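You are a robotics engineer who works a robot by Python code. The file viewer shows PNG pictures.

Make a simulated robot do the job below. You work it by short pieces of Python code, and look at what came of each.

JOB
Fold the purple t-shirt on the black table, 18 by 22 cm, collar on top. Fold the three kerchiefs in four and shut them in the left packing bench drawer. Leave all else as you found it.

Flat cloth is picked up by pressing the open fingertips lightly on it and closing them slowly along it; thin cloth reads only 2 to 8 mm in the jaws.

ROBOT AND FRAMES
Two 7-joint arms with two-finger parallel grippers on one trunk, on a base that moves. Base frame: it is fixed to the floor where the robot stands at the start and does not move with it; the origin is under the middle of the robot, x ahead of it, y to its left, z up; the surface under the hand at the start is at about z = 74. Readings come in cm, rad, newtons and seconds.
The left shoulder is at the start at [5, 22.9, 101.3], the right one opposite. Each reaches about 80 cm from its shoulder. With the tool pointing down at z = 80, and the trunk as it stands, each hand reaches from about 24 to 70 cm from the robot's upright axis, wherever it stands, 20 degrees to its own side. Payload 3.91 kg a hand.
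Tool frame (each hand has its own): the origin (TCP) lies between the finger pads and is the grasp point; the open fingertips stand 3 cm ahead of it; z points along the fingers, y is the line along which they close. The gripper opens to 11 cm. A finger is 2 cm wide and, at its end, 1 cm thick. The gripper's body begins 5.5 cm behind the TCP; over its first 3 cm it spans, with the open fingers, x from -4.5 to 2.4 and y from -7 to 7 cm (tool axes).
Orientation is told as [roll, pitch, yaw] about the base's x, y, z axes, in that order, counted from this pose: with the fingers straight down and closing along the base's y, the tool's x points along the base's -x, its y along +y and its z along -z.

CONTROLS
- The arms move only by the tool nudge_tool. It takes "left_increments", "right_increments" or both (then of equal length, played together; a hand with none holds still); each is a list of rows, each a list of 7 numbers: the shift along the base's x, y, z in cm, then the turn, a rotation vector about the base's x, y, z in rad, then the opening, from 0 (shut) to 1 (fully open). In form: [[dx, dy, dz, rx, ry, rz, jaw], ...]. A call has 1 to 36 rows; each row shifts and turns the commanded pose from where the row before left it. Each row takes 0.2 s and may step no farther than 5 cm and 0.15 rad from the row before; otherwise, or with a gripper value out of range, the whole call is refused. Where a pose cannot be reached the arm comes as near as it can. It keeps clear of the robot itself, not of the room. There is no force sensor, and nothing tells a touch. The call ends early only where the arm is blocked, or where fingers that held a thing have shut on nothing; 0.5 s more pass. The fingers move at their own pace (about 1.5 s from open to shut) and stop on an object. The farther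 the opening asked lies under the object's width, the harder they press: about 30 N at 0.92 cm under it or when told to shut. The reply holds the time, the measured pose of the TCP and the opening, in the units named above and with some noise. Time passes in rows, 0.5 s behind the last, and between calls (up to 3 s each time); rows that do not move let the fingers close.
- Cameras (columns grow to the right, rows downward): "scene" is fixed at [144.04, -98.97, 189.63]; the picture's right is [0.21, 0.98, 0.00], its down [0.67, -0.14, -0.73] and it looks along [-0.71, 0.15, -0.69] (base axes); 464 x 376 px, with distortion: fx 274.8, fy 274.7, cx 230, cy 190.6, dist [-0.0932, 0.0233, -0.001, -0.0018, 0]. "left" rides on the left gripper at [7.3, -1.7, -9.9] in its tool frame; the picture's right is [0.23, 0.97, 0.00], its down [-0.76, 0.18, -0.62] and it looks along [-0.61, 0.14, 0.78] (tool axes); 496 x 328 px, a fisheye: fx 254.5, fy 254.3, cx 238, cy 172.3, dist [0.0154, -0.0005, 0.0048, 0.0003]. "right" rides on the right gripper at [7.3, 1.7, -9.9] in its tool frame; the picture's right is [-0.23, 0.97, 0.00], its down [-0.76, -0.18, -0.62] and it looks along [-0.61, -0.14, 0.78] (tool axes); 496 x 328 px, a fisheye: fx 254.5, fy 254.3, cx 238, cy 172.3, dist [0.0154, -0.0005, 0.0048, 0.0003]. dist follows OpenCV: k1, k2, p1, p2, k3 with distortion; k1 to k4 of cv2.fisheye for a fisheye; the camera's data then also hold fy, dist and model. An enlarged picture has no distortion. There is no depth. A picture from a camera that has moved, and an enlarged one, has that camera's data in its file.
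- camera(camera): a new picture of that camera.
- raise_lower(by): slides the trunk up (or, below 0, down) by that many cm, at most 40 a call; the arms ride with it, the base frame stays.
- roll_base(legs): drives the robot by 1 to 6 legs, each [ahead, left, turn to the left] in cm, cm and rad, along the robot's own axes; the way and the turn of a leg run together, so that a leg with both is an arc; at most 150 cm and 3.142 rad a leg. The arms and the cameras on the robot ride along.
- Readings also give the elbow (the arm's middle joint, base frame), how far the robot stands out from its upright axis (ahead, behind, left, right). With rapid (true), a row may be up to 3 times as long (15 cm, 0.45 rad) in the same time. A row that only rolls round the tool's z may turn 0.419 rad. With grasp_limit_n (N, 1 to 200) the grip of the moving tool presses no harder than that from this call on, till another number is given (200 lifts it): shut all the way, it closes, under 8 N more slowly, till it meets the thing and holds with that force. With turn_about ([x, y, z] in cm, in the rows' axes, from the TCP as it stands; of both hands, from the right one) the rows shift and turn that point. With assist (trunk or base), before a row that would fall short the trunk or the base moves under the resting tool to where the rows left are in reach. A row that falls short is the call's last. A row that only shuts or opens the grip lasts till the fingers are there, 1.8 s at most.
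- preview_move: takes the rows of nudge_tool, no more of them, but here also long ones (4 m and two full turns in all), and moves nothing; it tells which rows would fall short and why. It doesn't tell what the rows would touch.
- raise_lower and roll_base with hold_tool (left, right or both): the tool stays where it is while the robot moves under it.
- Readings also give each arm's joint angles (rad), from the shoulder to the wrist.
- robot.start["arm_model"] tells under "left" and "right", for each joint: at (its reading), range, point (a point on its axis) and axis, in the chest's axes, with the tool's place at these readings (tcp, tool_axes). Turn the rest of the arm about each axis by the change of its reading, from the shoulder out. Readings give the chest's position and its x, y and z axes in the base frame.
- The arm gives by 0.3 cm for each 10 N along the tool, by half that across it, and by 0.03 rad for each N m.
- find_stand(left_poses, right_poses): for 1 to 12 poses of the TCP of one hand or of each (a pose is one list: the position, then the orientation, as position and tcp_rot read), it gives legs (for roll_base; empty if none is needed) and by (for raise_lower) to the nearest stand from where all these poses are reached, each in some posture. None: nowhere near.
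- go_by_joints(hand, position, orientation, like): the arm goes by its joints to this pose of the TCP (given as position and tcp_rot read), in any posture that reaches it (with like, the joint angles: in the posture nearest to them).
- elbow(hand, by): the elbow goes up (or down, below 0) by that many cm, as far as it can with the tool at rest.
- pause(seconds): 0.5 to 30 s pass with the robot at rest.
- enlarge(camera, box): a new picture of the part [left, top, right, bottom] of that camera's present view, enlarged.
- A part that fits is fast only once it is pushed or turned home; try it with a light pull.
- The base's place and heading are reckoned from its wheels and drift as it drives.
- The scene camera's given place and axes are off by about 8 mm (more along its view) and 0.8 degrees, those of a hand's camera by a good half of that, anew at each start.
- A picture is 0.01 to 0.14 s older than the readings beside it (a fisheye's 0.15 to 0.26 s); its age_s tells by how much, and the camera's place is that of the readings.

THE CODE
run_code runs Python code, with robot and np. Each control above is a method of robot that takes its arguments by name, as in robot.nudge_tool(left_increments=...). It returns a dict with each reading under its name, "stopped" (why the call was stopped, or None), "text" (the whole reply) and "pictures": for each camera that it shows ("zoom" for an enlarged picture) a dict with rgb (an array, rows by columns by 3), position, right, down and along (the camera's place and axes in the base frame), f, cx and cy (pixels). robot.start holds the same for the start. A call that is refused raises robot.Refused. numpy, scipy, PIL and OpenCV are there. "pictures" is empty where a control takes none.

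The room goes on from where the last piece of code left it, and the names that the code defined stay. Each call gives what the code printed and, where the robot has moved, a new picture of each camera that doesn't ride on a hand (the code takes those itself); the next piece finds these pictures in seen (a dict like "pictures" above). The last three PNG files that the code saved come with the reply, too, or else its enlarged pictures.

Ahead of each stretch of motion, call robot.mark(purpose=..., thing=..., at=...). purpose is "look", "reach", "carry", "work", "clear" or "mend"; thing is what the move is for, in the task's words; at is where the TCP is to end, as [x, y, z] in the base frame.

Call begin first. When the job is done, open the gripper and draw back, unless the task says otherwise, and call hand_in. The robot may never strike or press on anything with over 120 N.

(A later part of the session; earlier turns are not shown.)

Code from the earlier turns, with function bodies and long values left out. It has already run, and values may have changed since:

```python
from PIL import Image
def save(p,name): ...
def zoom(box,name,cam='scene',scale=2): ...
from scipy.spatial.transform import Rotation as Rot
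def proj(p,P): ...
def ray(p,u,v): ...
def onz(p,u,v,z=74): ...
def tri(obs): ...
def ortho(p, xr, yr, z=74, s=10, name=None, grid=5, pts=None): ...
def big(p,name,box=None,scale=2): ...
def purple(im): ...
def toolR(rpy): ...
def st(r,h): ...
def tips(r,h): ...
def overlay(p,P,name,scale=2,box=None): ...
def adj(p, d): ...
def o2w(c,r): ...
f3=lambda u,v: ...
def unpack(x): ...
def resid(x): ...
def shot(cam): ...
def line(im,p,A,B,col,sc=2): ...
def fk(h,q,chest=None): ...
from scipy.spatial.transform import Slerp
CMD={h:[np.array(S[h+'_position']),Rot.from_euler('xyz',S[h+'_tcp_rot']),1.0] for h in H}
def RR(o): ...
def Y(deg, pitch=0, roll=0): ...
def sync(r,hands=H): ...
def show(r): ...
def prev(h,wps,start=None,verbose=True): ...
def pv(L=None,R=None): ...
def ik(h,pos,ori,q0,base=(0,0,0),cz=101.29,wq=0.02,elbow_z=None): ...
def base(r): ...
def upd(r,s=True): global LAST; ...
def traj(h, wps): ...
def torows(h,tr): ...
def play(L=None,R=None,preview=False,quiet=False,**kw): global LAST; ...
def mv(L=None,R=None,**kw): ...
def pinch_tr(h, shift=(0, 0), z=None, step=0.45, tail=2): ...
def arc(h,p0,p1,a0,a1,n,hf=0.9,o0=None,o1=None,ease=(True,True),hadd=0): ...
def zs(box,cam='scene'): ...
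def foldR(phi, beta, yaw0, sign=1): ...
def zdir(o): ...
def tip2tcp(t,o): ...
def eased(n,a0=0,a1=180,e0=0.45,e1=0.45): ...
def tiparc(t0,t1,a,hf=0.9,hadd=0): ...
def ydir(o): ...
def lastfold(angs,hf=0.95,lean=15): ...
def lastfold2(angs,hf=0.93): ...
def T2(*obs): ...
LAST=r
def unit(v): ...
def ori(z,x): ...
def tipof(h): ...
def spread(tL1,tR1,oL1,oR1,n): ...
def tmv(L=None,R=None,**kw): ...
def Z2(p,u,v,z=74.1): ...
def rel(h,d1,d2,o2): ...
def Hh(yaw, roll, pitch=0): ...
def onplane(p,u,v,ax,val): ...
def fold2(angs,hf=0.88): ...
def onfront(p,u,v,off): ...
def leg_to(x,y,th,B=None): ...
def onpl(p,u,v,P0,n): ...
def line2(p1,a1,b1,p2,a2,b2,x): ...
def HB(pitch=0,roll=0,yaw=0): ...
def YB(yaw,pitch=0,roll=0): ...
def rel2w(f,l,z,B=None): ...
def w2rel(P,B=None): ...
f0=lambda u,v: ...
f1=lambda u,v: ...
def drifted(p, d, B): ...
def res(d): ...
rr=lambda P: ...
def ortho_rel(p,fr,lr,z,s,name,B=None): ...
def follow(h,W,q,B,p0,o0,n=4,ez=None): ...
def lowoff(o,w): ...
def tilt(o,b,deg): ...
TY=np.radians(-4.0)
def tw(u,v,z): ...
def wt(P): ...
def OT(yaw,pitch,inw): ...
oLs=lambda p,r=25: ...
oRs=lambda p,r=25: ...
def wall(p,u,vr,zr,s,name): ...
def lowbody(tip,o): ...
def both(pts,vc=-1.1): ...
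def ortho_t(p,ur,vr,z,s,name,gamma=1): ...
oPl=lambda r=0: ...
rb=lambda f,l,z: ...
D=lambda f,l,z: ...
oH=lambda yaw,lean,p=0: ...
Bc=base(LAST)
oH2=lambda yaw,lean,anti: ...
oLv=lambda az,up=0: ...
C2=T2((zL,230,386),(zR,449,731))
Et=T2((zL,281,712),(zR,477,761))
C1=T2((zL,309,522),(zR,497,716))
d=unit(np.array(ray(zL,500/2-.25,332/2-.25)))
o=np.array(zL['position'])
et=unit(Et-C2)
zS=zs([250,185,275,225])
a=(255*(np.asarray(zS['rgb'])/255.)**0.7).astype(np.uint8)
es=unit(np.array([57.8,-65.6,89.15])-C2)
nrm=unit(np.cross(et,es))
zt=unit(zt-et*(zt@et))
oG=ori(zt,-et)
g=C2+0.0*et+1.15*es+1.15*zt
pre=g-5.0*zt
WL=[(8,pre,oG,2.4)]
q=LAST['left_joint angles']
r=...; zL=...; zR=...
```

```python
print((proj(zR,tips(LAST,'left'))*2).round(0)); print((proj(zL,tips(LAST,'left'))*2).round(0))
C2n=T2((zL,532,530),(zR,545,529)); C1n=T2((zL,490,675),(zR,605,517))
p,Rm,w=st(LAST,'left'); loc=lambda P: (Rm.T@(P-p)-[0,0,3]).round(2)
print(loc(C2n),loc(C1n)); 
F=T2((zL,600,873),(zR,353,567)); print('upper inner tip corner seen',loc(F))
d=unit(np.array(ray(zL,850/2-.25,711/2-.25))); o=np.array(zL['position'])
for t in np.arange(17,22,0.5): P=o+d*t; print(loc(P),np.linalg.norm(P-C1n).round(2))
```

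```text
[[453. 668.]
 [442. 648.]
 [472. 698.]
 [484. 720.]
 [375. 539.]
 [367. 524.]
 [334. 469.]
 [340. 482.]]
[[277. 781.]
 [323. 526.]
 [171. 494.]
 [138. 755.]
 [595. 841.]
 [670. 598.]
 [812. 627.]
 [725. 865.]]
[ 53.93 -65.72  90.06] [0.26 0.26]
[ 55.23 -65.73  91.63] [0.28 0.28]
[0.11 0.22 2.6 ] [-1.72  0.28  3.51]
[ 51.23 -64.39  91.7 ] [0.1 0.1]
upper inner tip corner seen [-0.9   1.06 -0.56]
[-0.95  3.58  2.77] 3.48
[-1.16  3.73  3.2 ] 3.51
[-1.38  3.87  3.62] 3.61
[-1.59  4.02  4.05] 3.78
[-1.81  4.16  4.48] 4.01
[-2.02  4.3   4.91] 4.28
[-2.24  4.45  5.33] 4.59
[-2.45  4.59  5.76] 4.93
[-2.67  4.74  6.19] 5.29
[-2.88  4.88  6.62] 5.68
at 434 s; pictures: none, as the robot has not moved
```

```python
t0=tipof('left'); g=t0+Rm@np.array([-0.3,0.6,4.8])
r=tmv(L=[(6,g,oG,2.3)])
zL=zs([180,50,300,170],'left'); big(zL,'l0.png',scale=1.5)
r=tmv(L=[(4,g,oG,0),(2,g,oG,0)])
zL=zs([180,50,300,170],'left'); big(zL,'l.png',scale=1.5)
zR=zs([120,45,210,135],'right'); big(zR,'r.png',scale=1.5)
```

```text
t=435.9 stop=None base=[6.43, -48.87, -0.029]
  l p=[53.38, -65.2, 90.67] rpy=[-17.7, -76.4, 9.3] w=2.37 dcmd=[-0.06, -0.04, 0.14]
  r p=[61.39, -63.91, 122.57] rpy=[11.8, -0.1, -105.0] w=0.12 dcmd=[-0.03, -0.06, 0.13]
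t=438.4 stop=None base=[6.43, -48.87, -0.029]
  l p=[53.36, -65.21, 90.66] rpy=[-17.7, -76.4, 9.8] w=0.16 dcmd=[-0.08, -0.05, 0.13]
  r p=[61.39, -63.92, 122.56] rpy=[11.8, -0.1, -105.0] w=0.12 dcmd=[-0.03, -0.07, 0.12]
at 438 s; pictures: scene, l0.png, l.png, r.png
```

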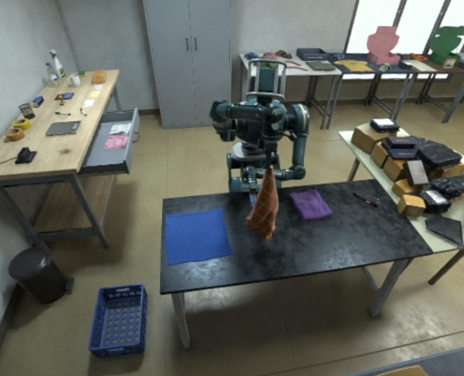

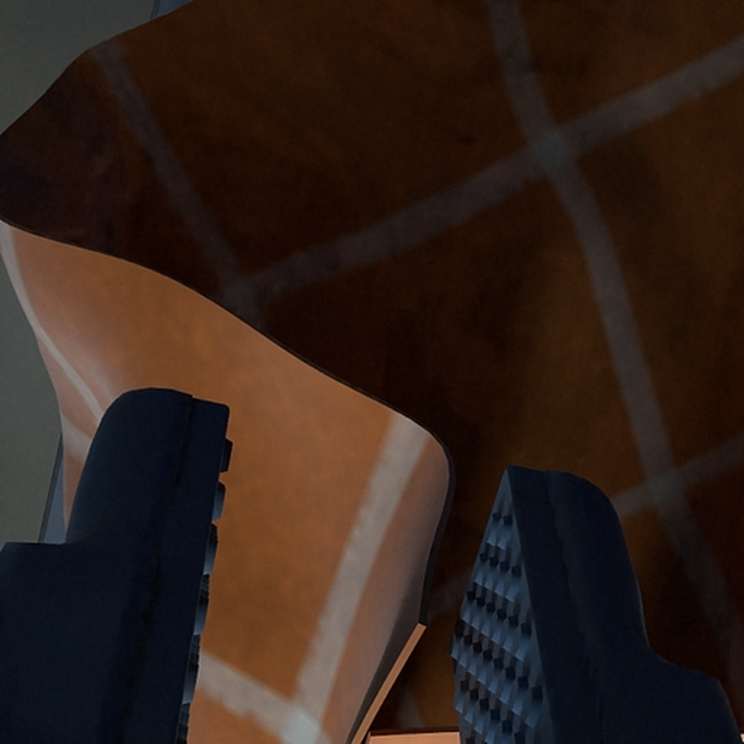

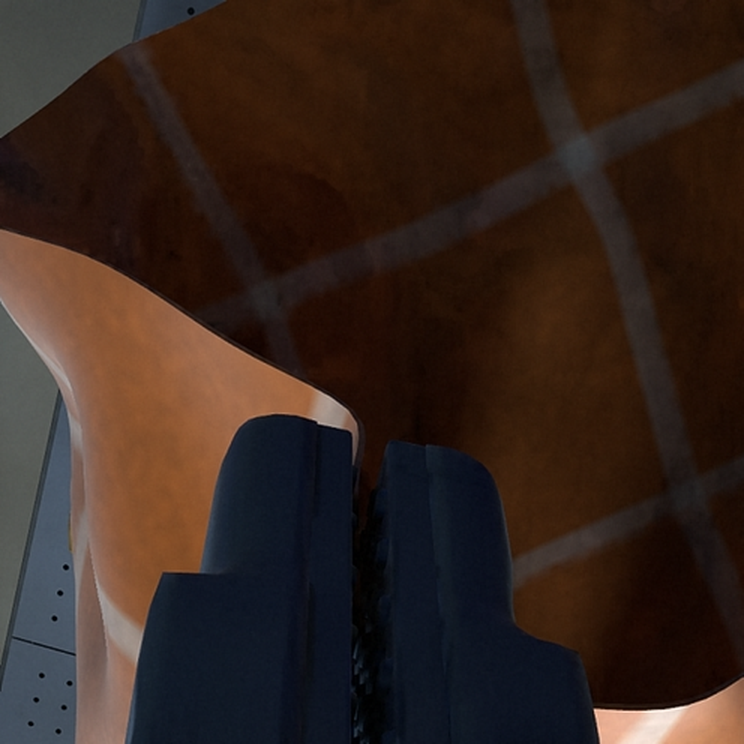

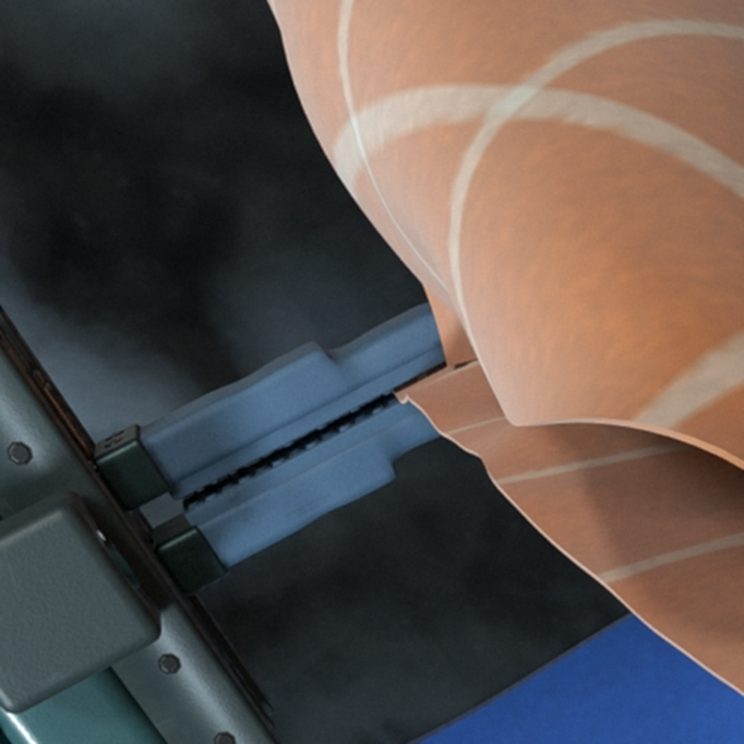

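```python
oL1=OT(-90,-5,-12); oR1=OT(-95,-5,15)
L,R=spread(tw(25,13.5,108.5),tw(25,-13.7,110),oL1,oR1,22)
r=play(L=L,R=R,preview=True)
if 'short' not in r['text']:
    robot.mark(purpose='work',thing='orange kerchief',at=[float(v) for v in tw(25,0,112)])
    r=play(L=L,R=R); print(r['left_joint angles'],r['right_joint angles'])
    z5=zs([222,150,312,232]); wall(z5,25,(-20,20),(75,115),22,'a.png')
    pL=shot('left'); pR=shot('right'); big(pL,'l.png'); big(pR,'r.png')
```

```text
preview: every row is in reach
left 22 rows; max step 1.75 cm 0.105 rad
right 22 rows; max step 1.12 cm 0.019 rad
t=443.3 stop=None base=[6.43, -48.87, -0.029]
  l p=[52.49, -46.16, 111.67] rpy=[5.6, -12.0, -95.1] w=0.16 dcmd=[-0.08, -0.02, 0.25]
  r p=[50.55, -74.73, 112.98] rpy=[4.1, 15.4, -98.0] w=0.12 dcmd=[-0.03, -0.06, 0.09]
[1.707, 0.387, -1.138, 1.58, 1.702, -1.819, -0.367] [2.382, 0.935, -2.014, 1.7, 2.187, -1.503, 2.395]
at 445 s; pictures: scene, a.png, l.png, r.png
```

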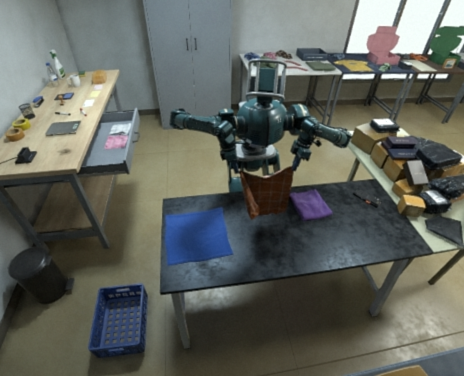

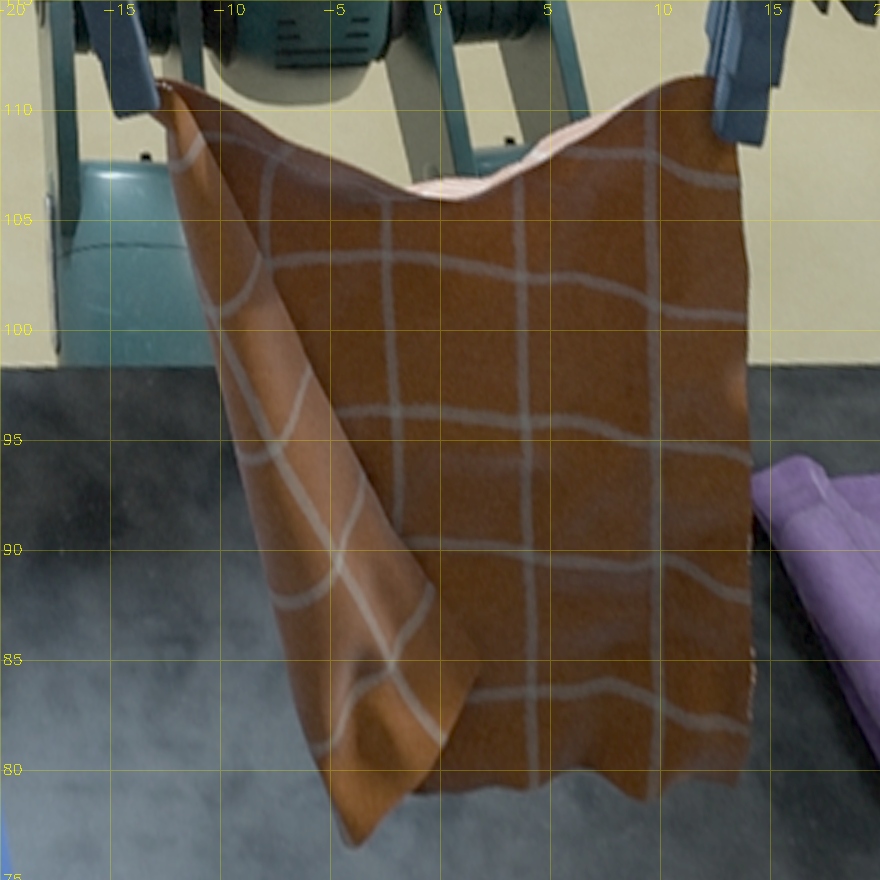

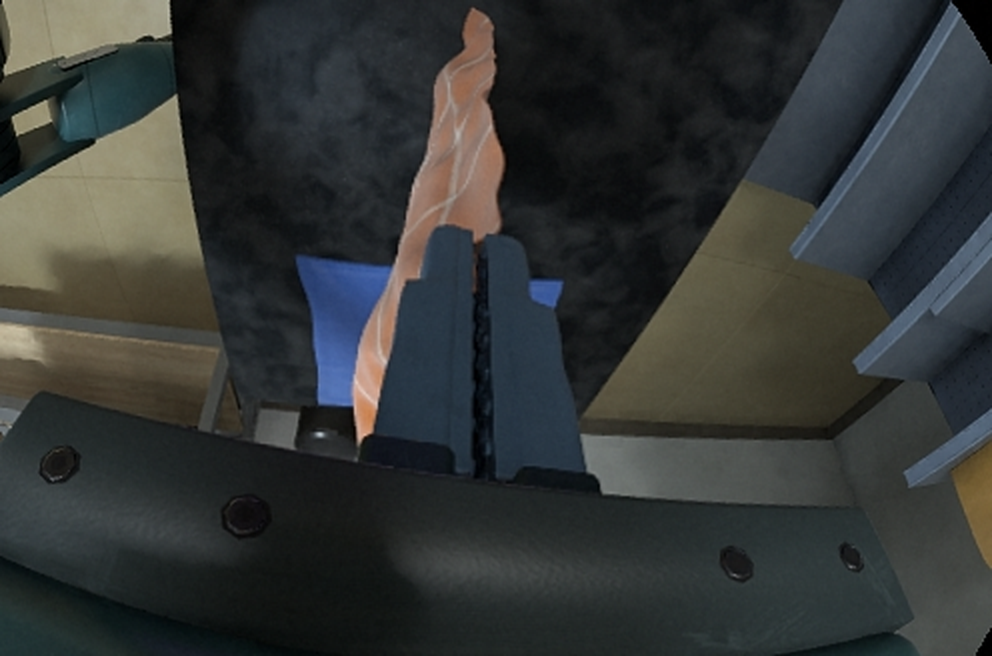

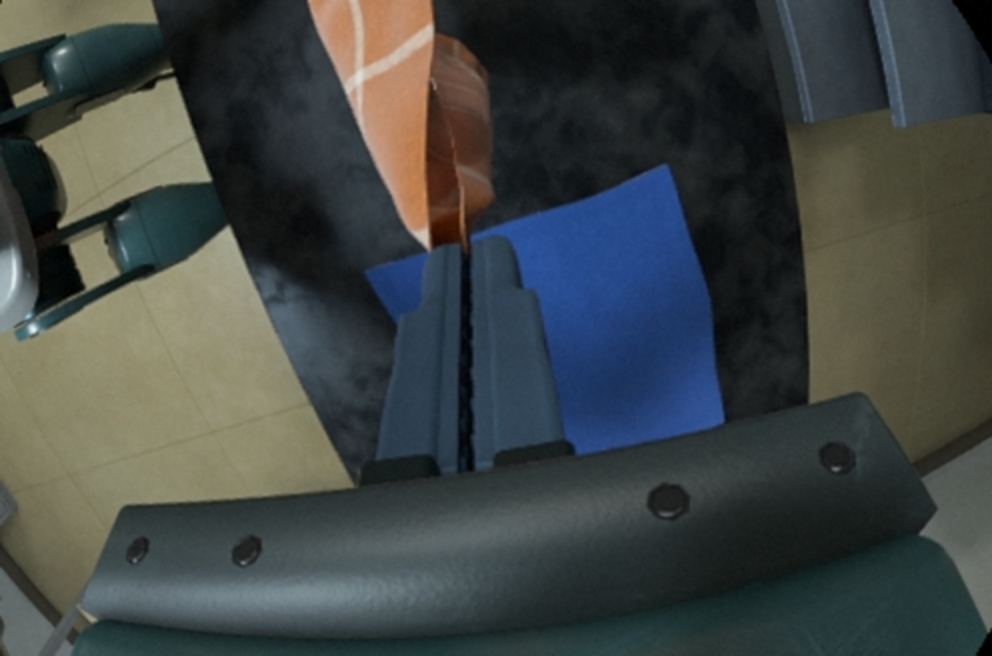

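```python
oL1=OT(-90,-10,8); oR1=OT(-92,-8,68)
L,R=spread([57,-47,120],[55.5,-58.5,94.5],oL1,oR1,16)
r=play(L=L,R=R,preview=True)
if 'short' not in r['text']:
    robot.mark(purpose='mend',thing='orange kerchief',at=[55.,-61.,95.5])
    r=play(L=L,R=R); print(r['left_joint angles'],r['right_joint angles'])
    zS=zs([235,140,325,245]); a=(255*(np.asarray(zS['rgb'])/255.)**0.7).astype(np.uint8); Image.fromarray(a).resize((928,760),Image.LANCZOS).save('b.png')
    pL=shot('left'); pR=shot('right'); big(pR,'r.png'); big(pL,'l.png')
```

```text
preview: every row is in reach
left 16 rows; max step 1.02 cm 0.029 rad
right 16 rows; max step 1.81 cm 0.074 rad
t=448.2 stop=None base=[6.43, -48.87, -0.029]
  l p=[56.37, -47.39, 123.05] rpy=[10.5, 7.8, -92.8] w=0.16 dcmd=[-0.09, -0.01, 0.12]
  r p=[55.13, -61.27, 95.73] rpy=[16.9, 67.3, -79.2] w=0.12 dcmd=[-0.02, -0.01, 0.12]
[2.258, 0.072, -1.681, 0.984, 1.95, -1.89, -0.698] [1.374, 0.955, -1.576, 1.695, 2.608, -0.731, 1.649]
at 449 s; pictures: scene, b.png, r.png, l.png
```

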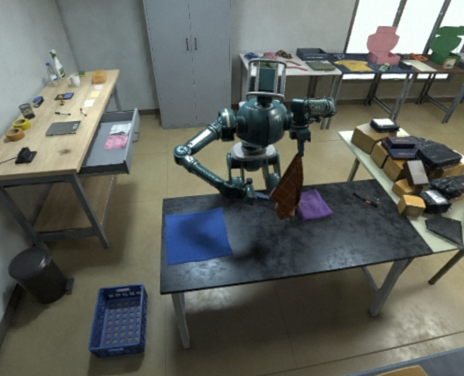

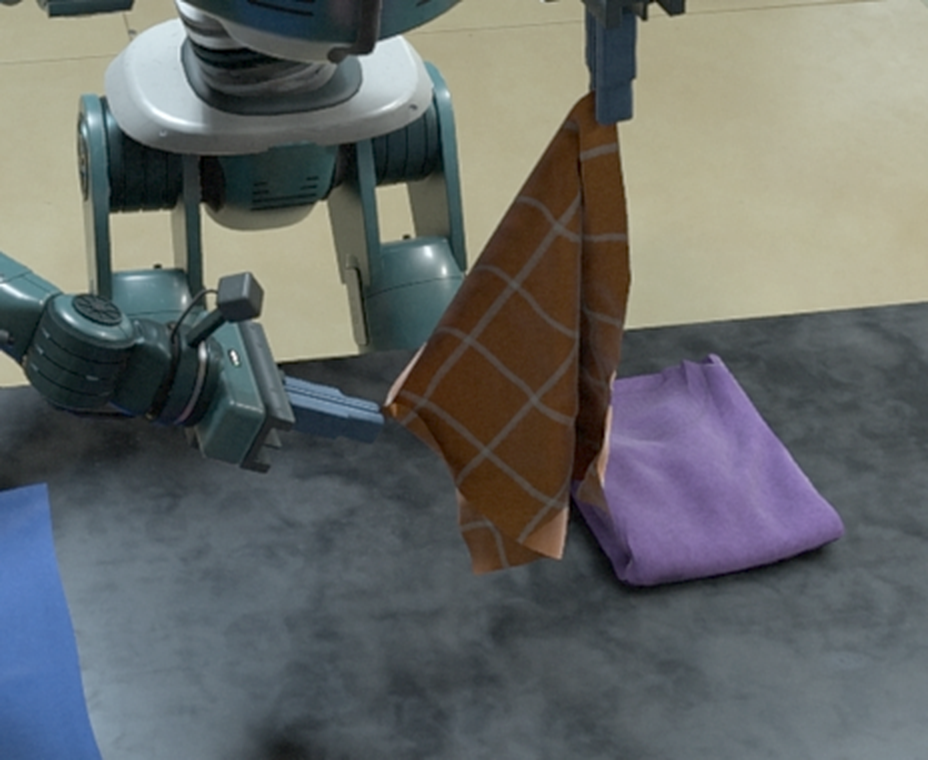

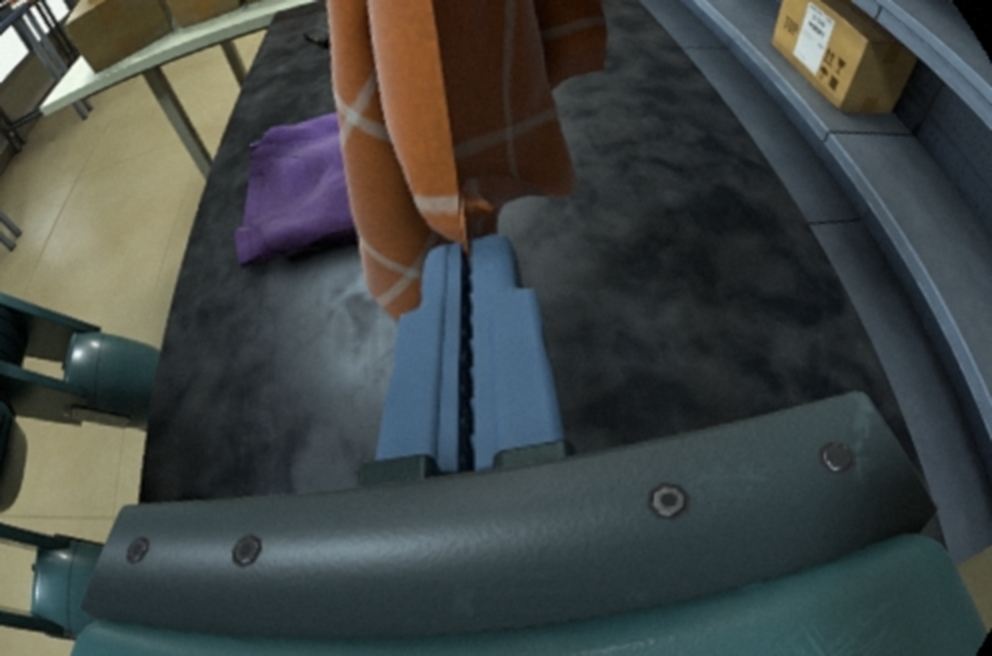

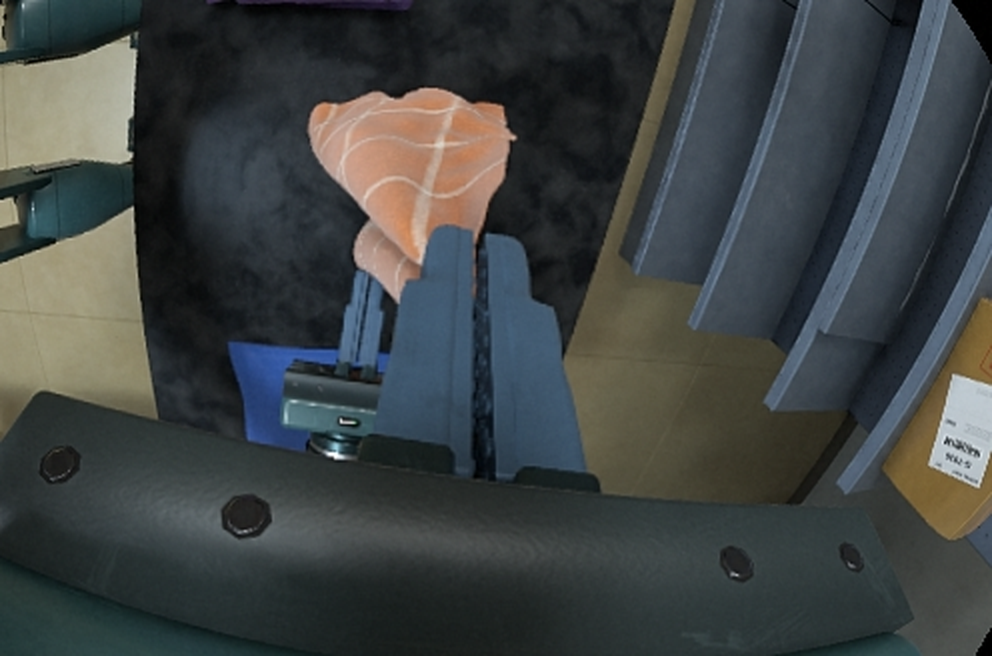

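```python
t=tipof('right')
r=tmv(R=[(3,t+[0,1.5,-1.5],oR1,2.4),(4,t+[0,-1.5,-2.5],oR1,2.6)])
r=upd(robot.pause(seconds=1.5),False)
zS=zs([235,140,325,245]); a=(255*(np.asarray(zS['rgb'])/255.)**0.7).astype(np.uint8); Image.fromarray(a).resize((928,760),Image.LANCZOS).save('b.png')
pL=shot('left'); pR=shot('right'); big(pR,'r.png'); big(pL,'l.png')
```

```text
t=451.9 stop=None base=[6.43, -48.87, -0.029]
  l p=[56.36, -47.42, 123.1] rpy=[10.5, 7.7, -92.8] w=0.16 dcmd=[-0.1, -0.04, 0.17]
  r p=[55.13, -62.87, 93.18] rpy=[16.8, 67.4, -79.2] w=2.42 dcmd=[-0.02, -0.11, 0.07]
t=453.5 stop=None base=[6.43, -48.87, -0.029]
  l p=[56.36, -47.42, 123.09] rpy=[10.5, 7.7, -92.8] w=0.16 dcmd=[-0.1, -0.04, 0.16]
  r p=[55.14, -62.83, 93.22] rpy=[16.9, 67.4, -79.2] w=2.42 dcmd=[-0.01, -0.07, 0.11]
at 454 s; pictures: scene, b.png, r.png, l.png
```

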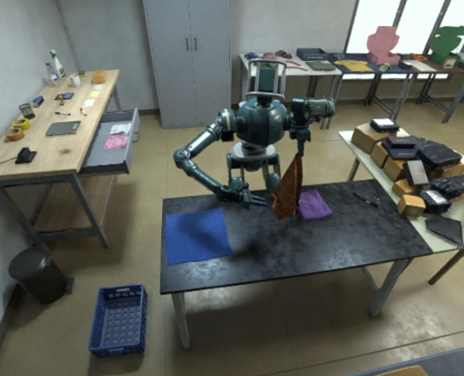

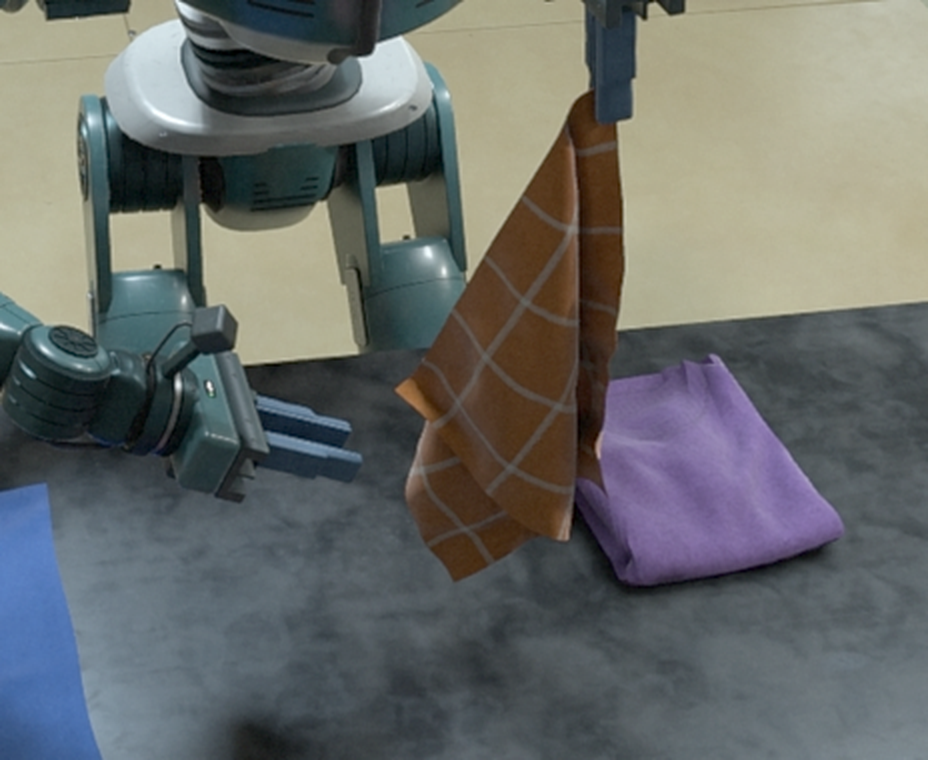

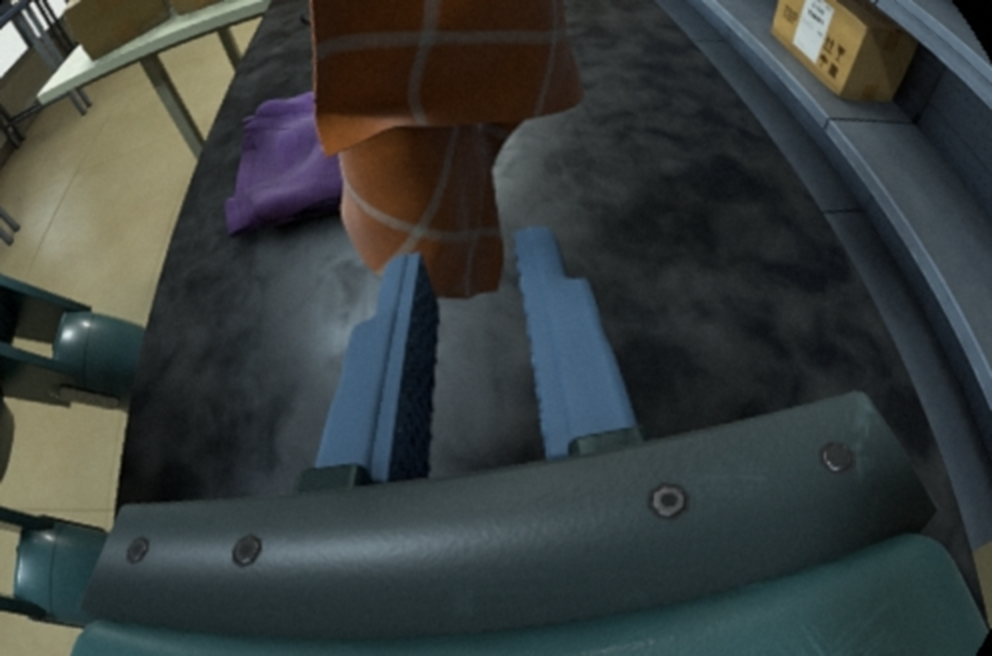

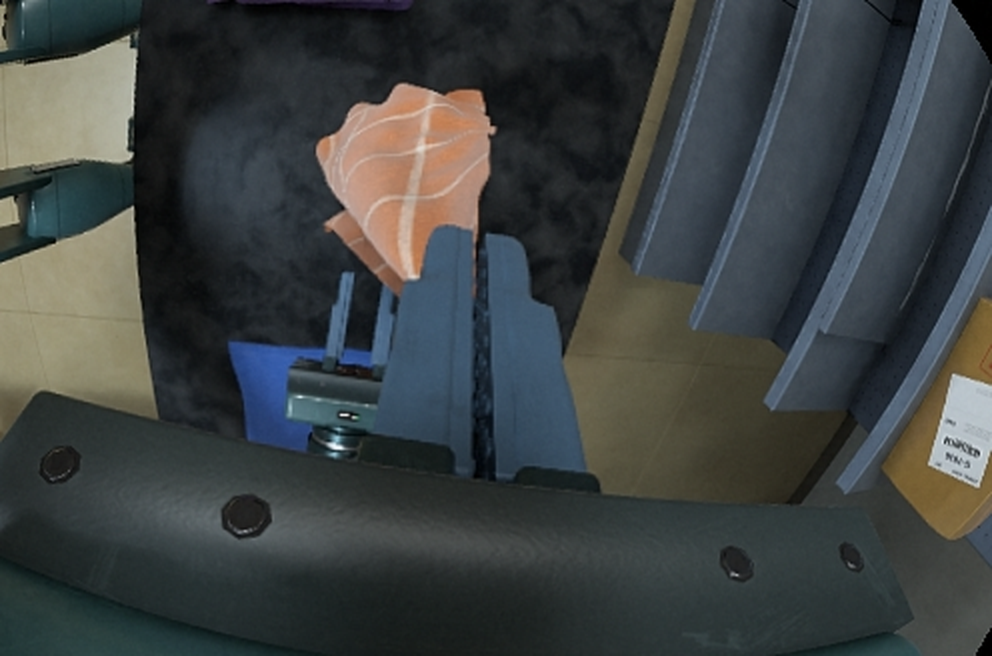

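```python
zL=zs([150,80,220,150],'left'); big(zL,'l.png')
zR=zs([140,0,260,120],'right'); big(zR,'r.png')
zS=zs([262,180,300,215]); a=(255*(np.asarray(zS['rgb'])/255.)**0.7).astype(np.uint8); Image.fromarray(a).resize((928,760),Image.LANCZOS).save('b.png')
```

```text
at 454 s; pictures: l.png, r.png, b.png
```

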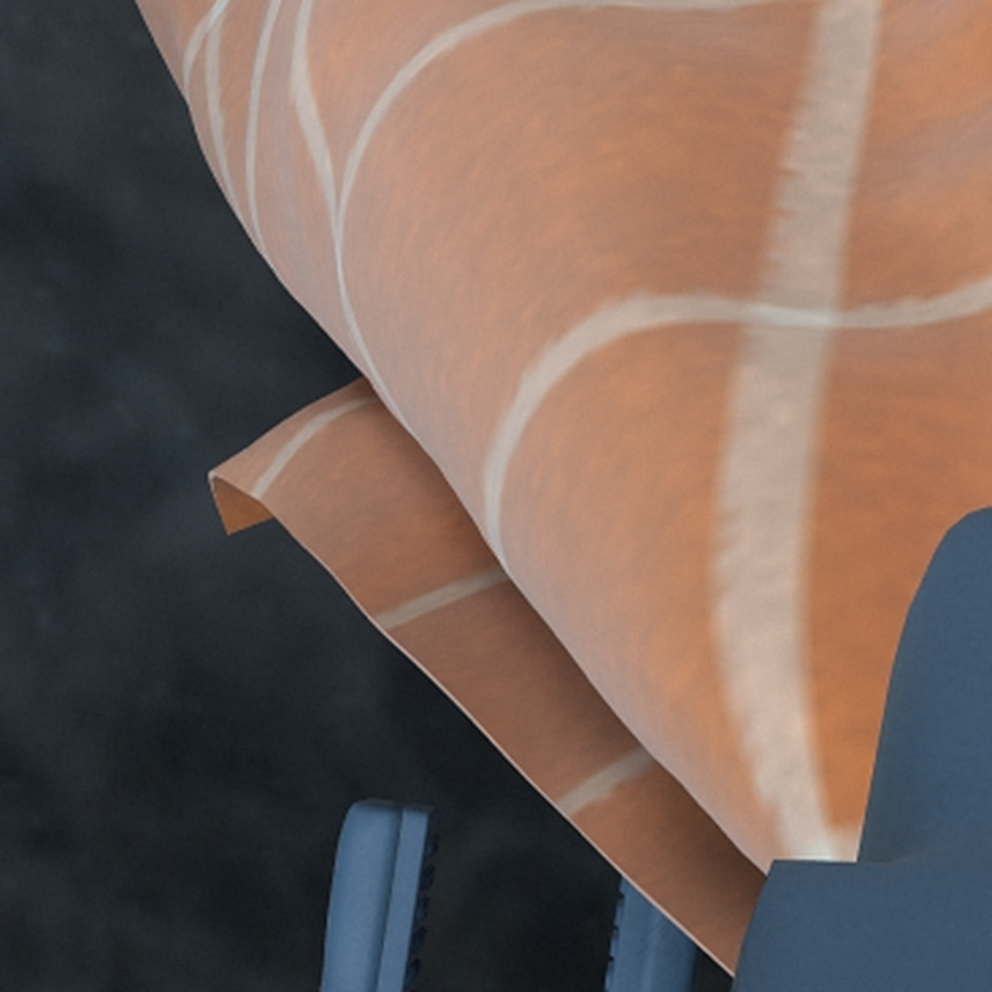

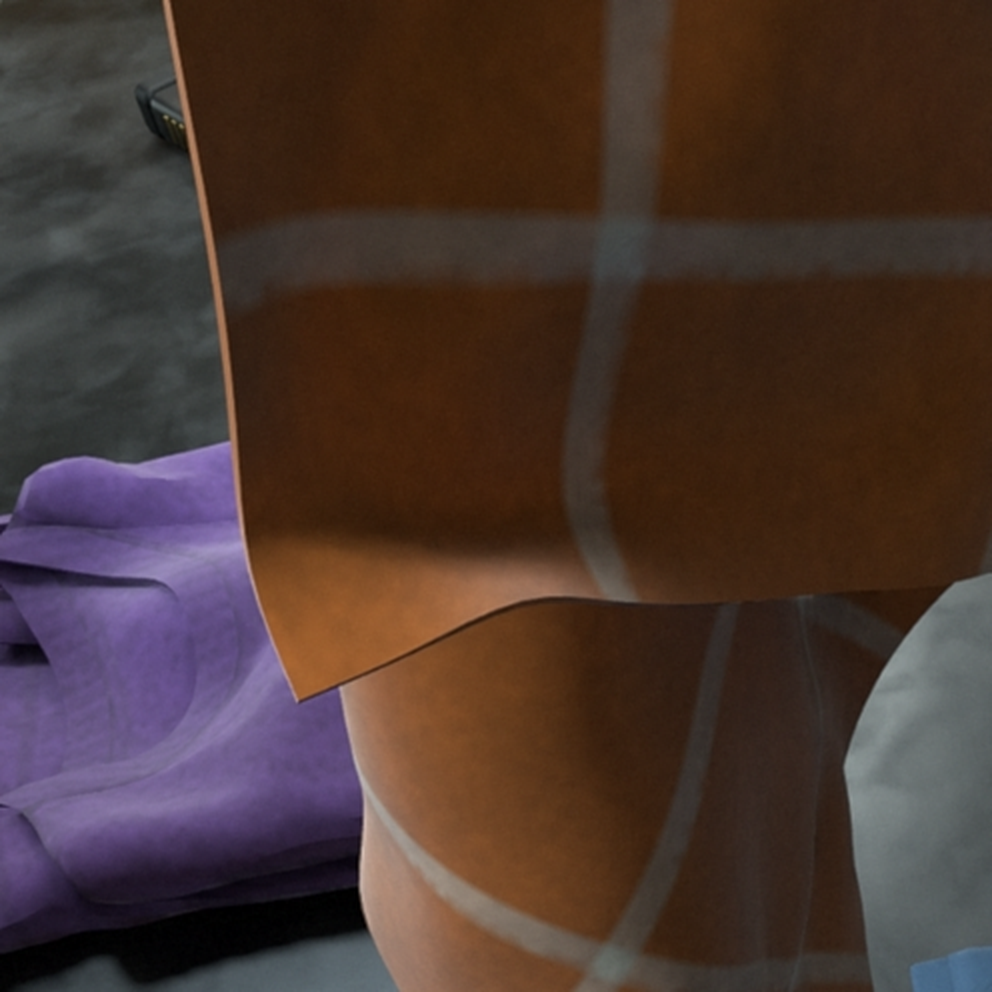

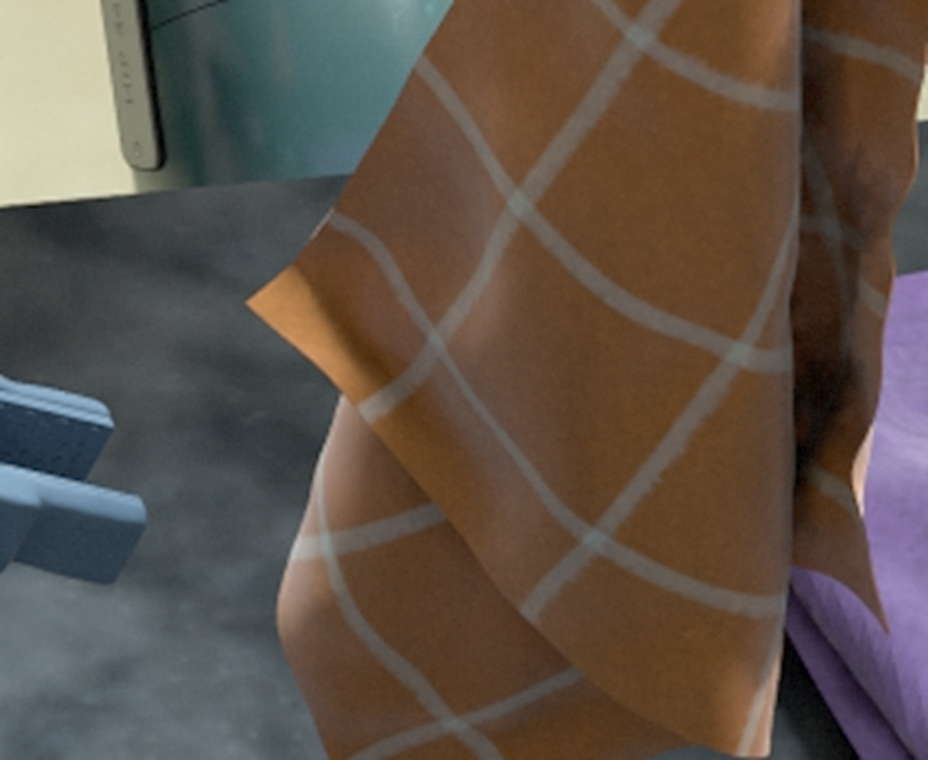

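```python
print('corner'); C=T2((zR,300,700),(zS,246,302)); T2((zR,300,700),(zL,228,533))
print('top stripe end'); Et=T2((zR,220,285),(zS,330,213)); T2((zR,220,285),(zL,257,497))
print('side stripe end'); Es=T2((zR,620,600),(zS,368,416))
print('crossing'); X=T2((zR,622,245),(zS,437,345))
print('bend on top edge'); T2((zR,246,545),(zL,209,474))
print('second side stripe'); T2((zR,985,573),(zS,530,613))
print('2nd top'); T2((zS,420,62),(zL,378,626))
print(tipof('right'))
```

```text
corner
[ 51.75 -56.04  94.08] [0.07 0.07]
[ 51.75 -55.88  93.89] [0.01 0.01]
top stripe end
[ 52.1  -54.44  96.87] [0.14 0.14]
[ 52.2  -54.42  96.75] [0.02 0.02]
side stripe end
[ 54.81 -53.94  92.93] [0.04 0.04]
crossing
[ 55.52 -52.88  95.74] [0.02 0.02]
bend on top edge
[ 51.61 -54.86  94.83] [0. 0.]
second side stripe
[ 59.39 -51.27  90.44] [0.05 0.05]
2nd top
[ 53.5  -53.52 102.76] [0.04 0.04]
[ 55.5 -60.   92. ]
at 454 s; pictures: none, as the robot has not moved
```

```python
C0=np.array([51.6,-55.4,93.75]); es=unit(Es-C0); et=unit(np.array([53.5,-53.52,102.76])-C0); print(es,et)
es=unit(np.array([0.80,0.44,-0.30])); zt=Rot.from_rotvec(et*np.radians(12)).apply(es); zt=unit(zt-et*(zt@et)); oG=ori(zt,et)
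g=C0+0.95*et+1.2*es+1.1*zt; pre=g-5.5*zt; print(zt,g,pre)
sl=Slerp([0,1],Rot.concatenate([CMD['right'][1],oG]))
WR=[(4,[51.5,-60.5,94.3],sl(0.55),3),(4,pre,oG,3.2)]
r=tmv(R=WR+[(4,g,oG,3.2)],preview=True)
Bd=[-11,-56,TY]; q=np.array([2.382,0.935,-2.014,1.7,2.187,-1.503,2.395])
for (u,z,p) in [(-4.5,104,0),(-3.5,97.5,5),(9,93,10),(21,89.3,6),(16.3,87,-8),(10.5,84.2,-25),(6.2,80.2,-38),(3.8,75.8,-44),(2.8,77.3,-40)]:
    o=OT(-90,p,8); q,e,el=ik('right',tip2tcp(tw(u,-15.5,z),o),o,q,base=Bd,cz=111.3); print(q.round(2),round(e,2))
if 'short' not in r['text']:
    robot.mark(purpose='reach',thing='orange kerchief',at=[float(v) for v in tip2tcp(g,oG)])
    r=tmv(R=WR); print(r['right_joint angles'])
    zL=zs([130,80,220,170],'left'); big(zL,'l.png')
    zR=zs([170,30,300,160],'right'); big(zR,'r.png')
```

```text
[ 0.887  0.404 -0.225] [0.202 0.2   0.959]
[ 0.718  0.635 -0.284] [ 53.581 -53.962  93.974] [ 49.63  -57.455  95.536]
preview: every row is in reach
right 12 rows; max step 1.69 cm 0.105 rad
[ 2.42  0.86 -2.01  2.16  2.2  -1.37  2.72] 0.0
[ 2.27  0.83 -2.1   2.15  2.11 -1.27  2.69] 0.0
[ 1.99  0.59 -2.09  1.56  2.16 -1.34  2.36] 0.0
[ 1.77  0.32 -2.06  0.92  2.16 -1.39  2.05] 0.0
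[ 1.89  0.57 -2.14  1.54  1.86 -1.01  2.41] 0.0
[ 1.82  0.78 -2.12  2.04  1.11 -0.91  2.99] 0.0
[ 1.02  0.95 -1.51  2.26  0.44 -1.21  3.  ] 0.0
[ 0.64  0.94 -1.36  2.26  0.06 -1.18  3.  ] 0.0
[ 0.69  0.95 -1.34  2.32  0.21 -1.24  2.97] 0.0
t=456.0 stop=None base=[6.43, -48.88, -0.029]
  l p=[56.35, -47.44, 123.1] rpy=[10.5, 7.7, -92.9] w=0.16 dcmd=[-0.11, -0.06, 0.17]
  r p=[47.4, -59.38, 96.53] rpy=[3.4, 73.5, -135.3] w=3.13 dcmd=[-0.08, -0.02, 0.14]
[1.988, 0.915, -2.461, 2.445, 2.684, 0.719, 2.053]
at 456 s; pictures: scene, l.png, r.png
```

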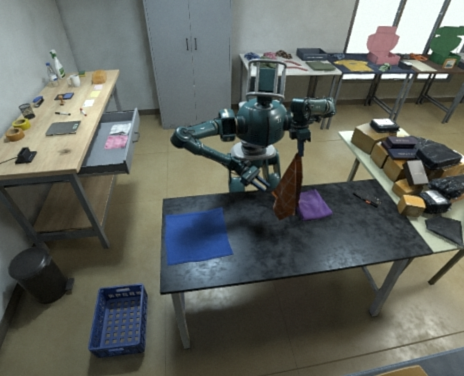

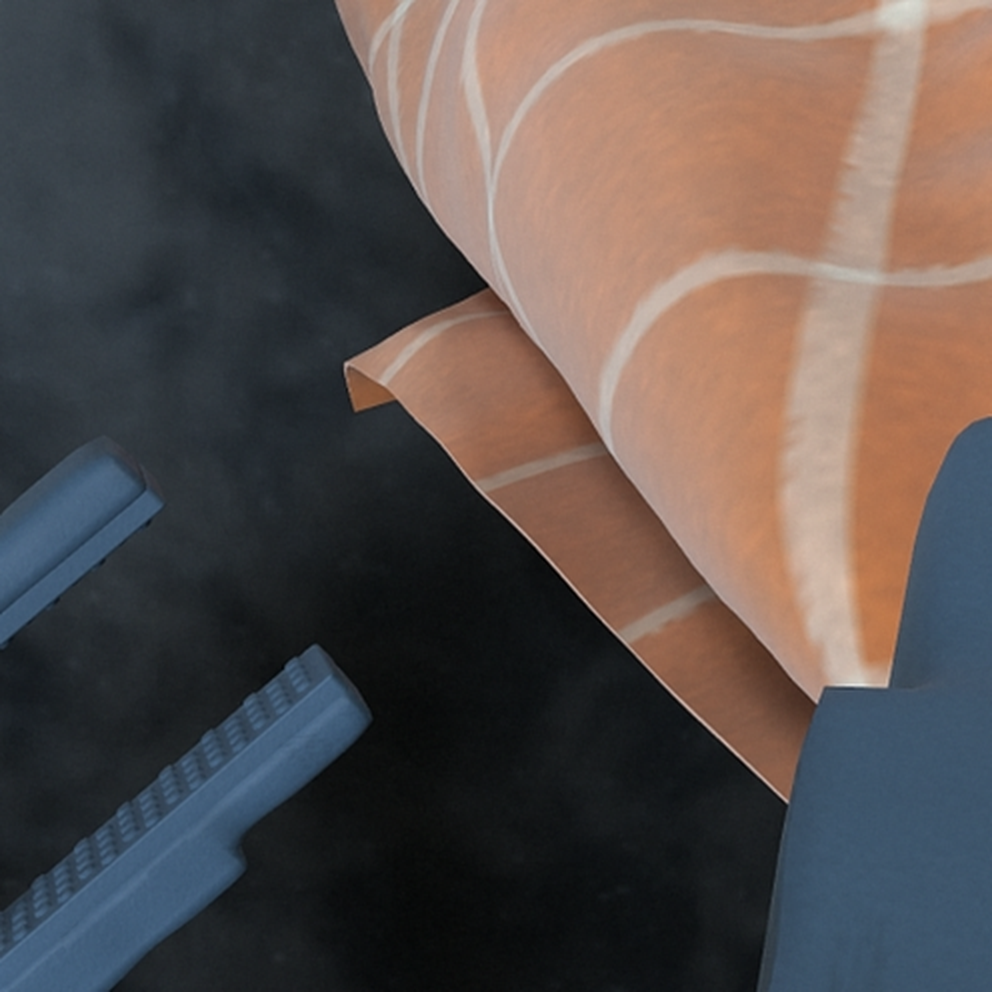

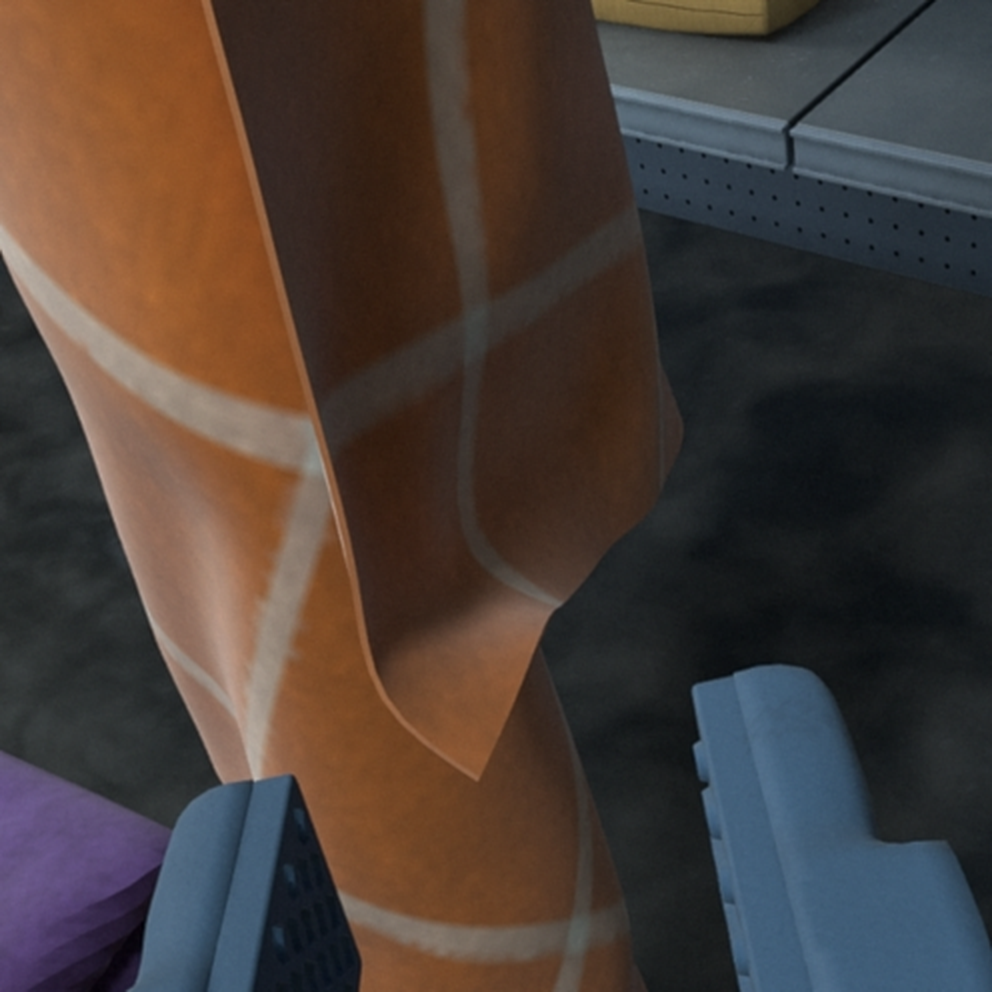

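```python
Cn=T2((zR,478,778),(zL,355,411)); Bn_=T2((zR,378,680),(zL,345,364)); En=T2((zR,322,425),(zL,385,386))
p,Rm,w=st(LAST,'right'); loc=lambda P: (Rm.T@(P-p)-[0,0,3]).round(2)
print(loc(Cn),loc(Bn_),loc(En),loc(Es),loc(g))
r=tmv(R=[(6,g,oG,3.0),(5,g,oG,0),(1,g,oG,0)])
zR=zs([170,30,300,160],'right'); big(zR,'r.png',scale=1.5); zL=zs([130,80,220,170],'left'); big(zL,'l.png',scale=1.5)
oL1=OT(-90,-5,-8); oR1=OT(-88,-5,8)
L,R=spread(tw(25,14.2,109),tw(25,-14.2,109),oL1,oR1,20)
r=play(L=L,R=R,preview=True)
```

```text
[ 50.94 -55.5   93.93] [0.04 0.04]
[ 50.9  -54.48  94.87] [0.02 0.02]
[ 51.61 -54.01  97.16] [0. 0.]
[-1.   -0.61  2.74] [ 0.09 -1.38  3.09] [ 2.52 -1.23  3.25] [-0.87  0.77  6.81] [-0.12 -0.01  5.61]
t=459.6 stop=None base=[6.43, -48.87, -0.029]
  l p=[56.36, -47.42, 123.09] rpy=[10.5, 7.7, -92.8] w=0.16 dcmd=[-0.1, -0.04, 0.16]
  r p=[51.41, -55.9, 94.96] rpy=[3.2, 73.5, -135.4] w=0.16 dcmd=[-0.02, -0.03, 0.13]
preview: right hand would fall short: row 5, 6, 7, 8, 9, 10, 11, 12, 13, 14, 15, 16, 17, 18, 19, 20 (row 5: joint 3, 5 at its end (1 is at the shoulder); short by 0.6 cm and 0.035 rad; another posture of the arm reaches the last pose; with assist the robot looks for a place from which the rows are in reach)
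left 20 rows; max step 0.85 cm 0.019 rad
right 20 rows; max step 1.67 cm 0.085 rad
at 460 s; pictures: scene, r.png, l.png
```

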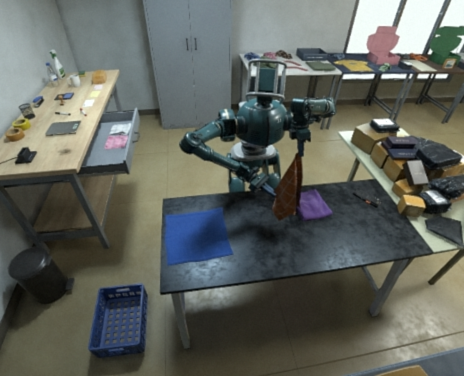

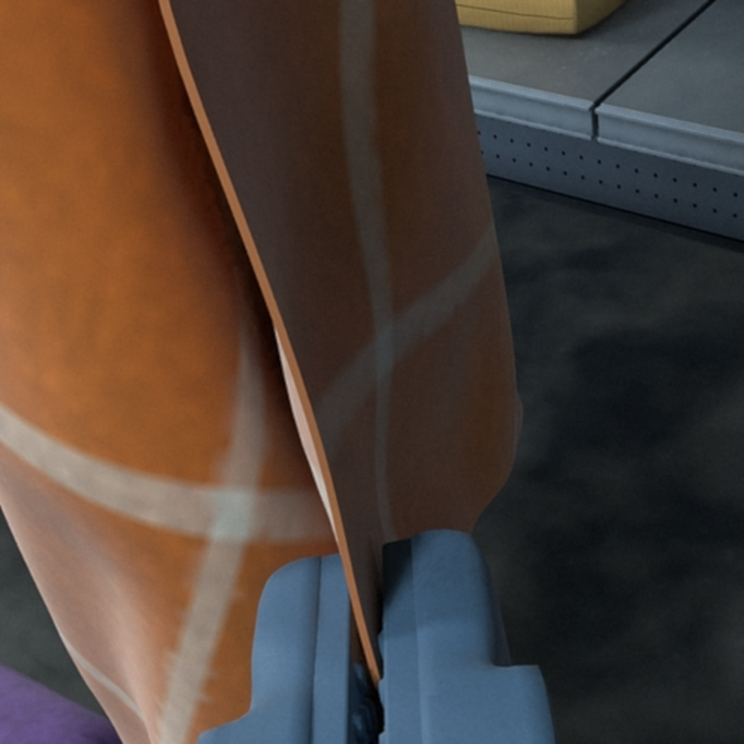

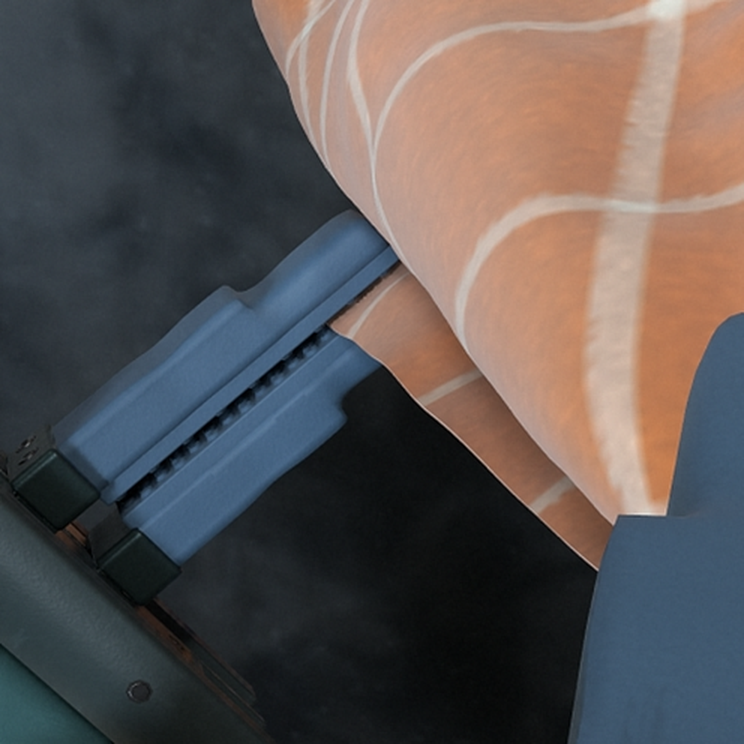

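```python
oM=OT(-92,-8,70)
WL=[(7,[56.5,-46.5,119.5],OT(-90,-10,6),0),(7,[54.5,-45.5,115],OT(-90,-8,0),0),(7,tw(25,14.0,109),oL1,0)]
WR=[(7,[54.5,-60.5,96],oM,0),(7,[52.5,-69.5,101.5],OT(-90,-7,40),0),(7,tw(25,-14.2,109.3),oR1,0)]
f=lambda W,h: traj(h,[(w[0],tip2tcp(w[1],w[2]),w[2],w[3]) for w in W])
L=f(WL,'left'); R=f(WR,'right')
print([round(float(np.linalg.norm((a[0]+3*zdir(a[1]))-(b[0]+3*zdir(b[1])))),1) for a,b in zip(L,R)], np.linalg.norm(tipof('left')-tipof('right')))
r=play(L=L,R=R,preview=True)
```

```text
[27.2, 27.1, 27.1, 27.1, 27.2, 27.3, 27.4, 27.6, 27.7, 27.7, 27.6, 27.6, 27.7, 27.6, 27.5, 27.3, 27.3, 27.4, 27.6, 28.0, 28.2] 27.15735130518098
preview: every row is in reach
left 21 rows; max step 1.08 cm 0.021 rad
right 21 rows; max step 1.71 cm 0.109 rad
at 460 s; pictures: scene
```

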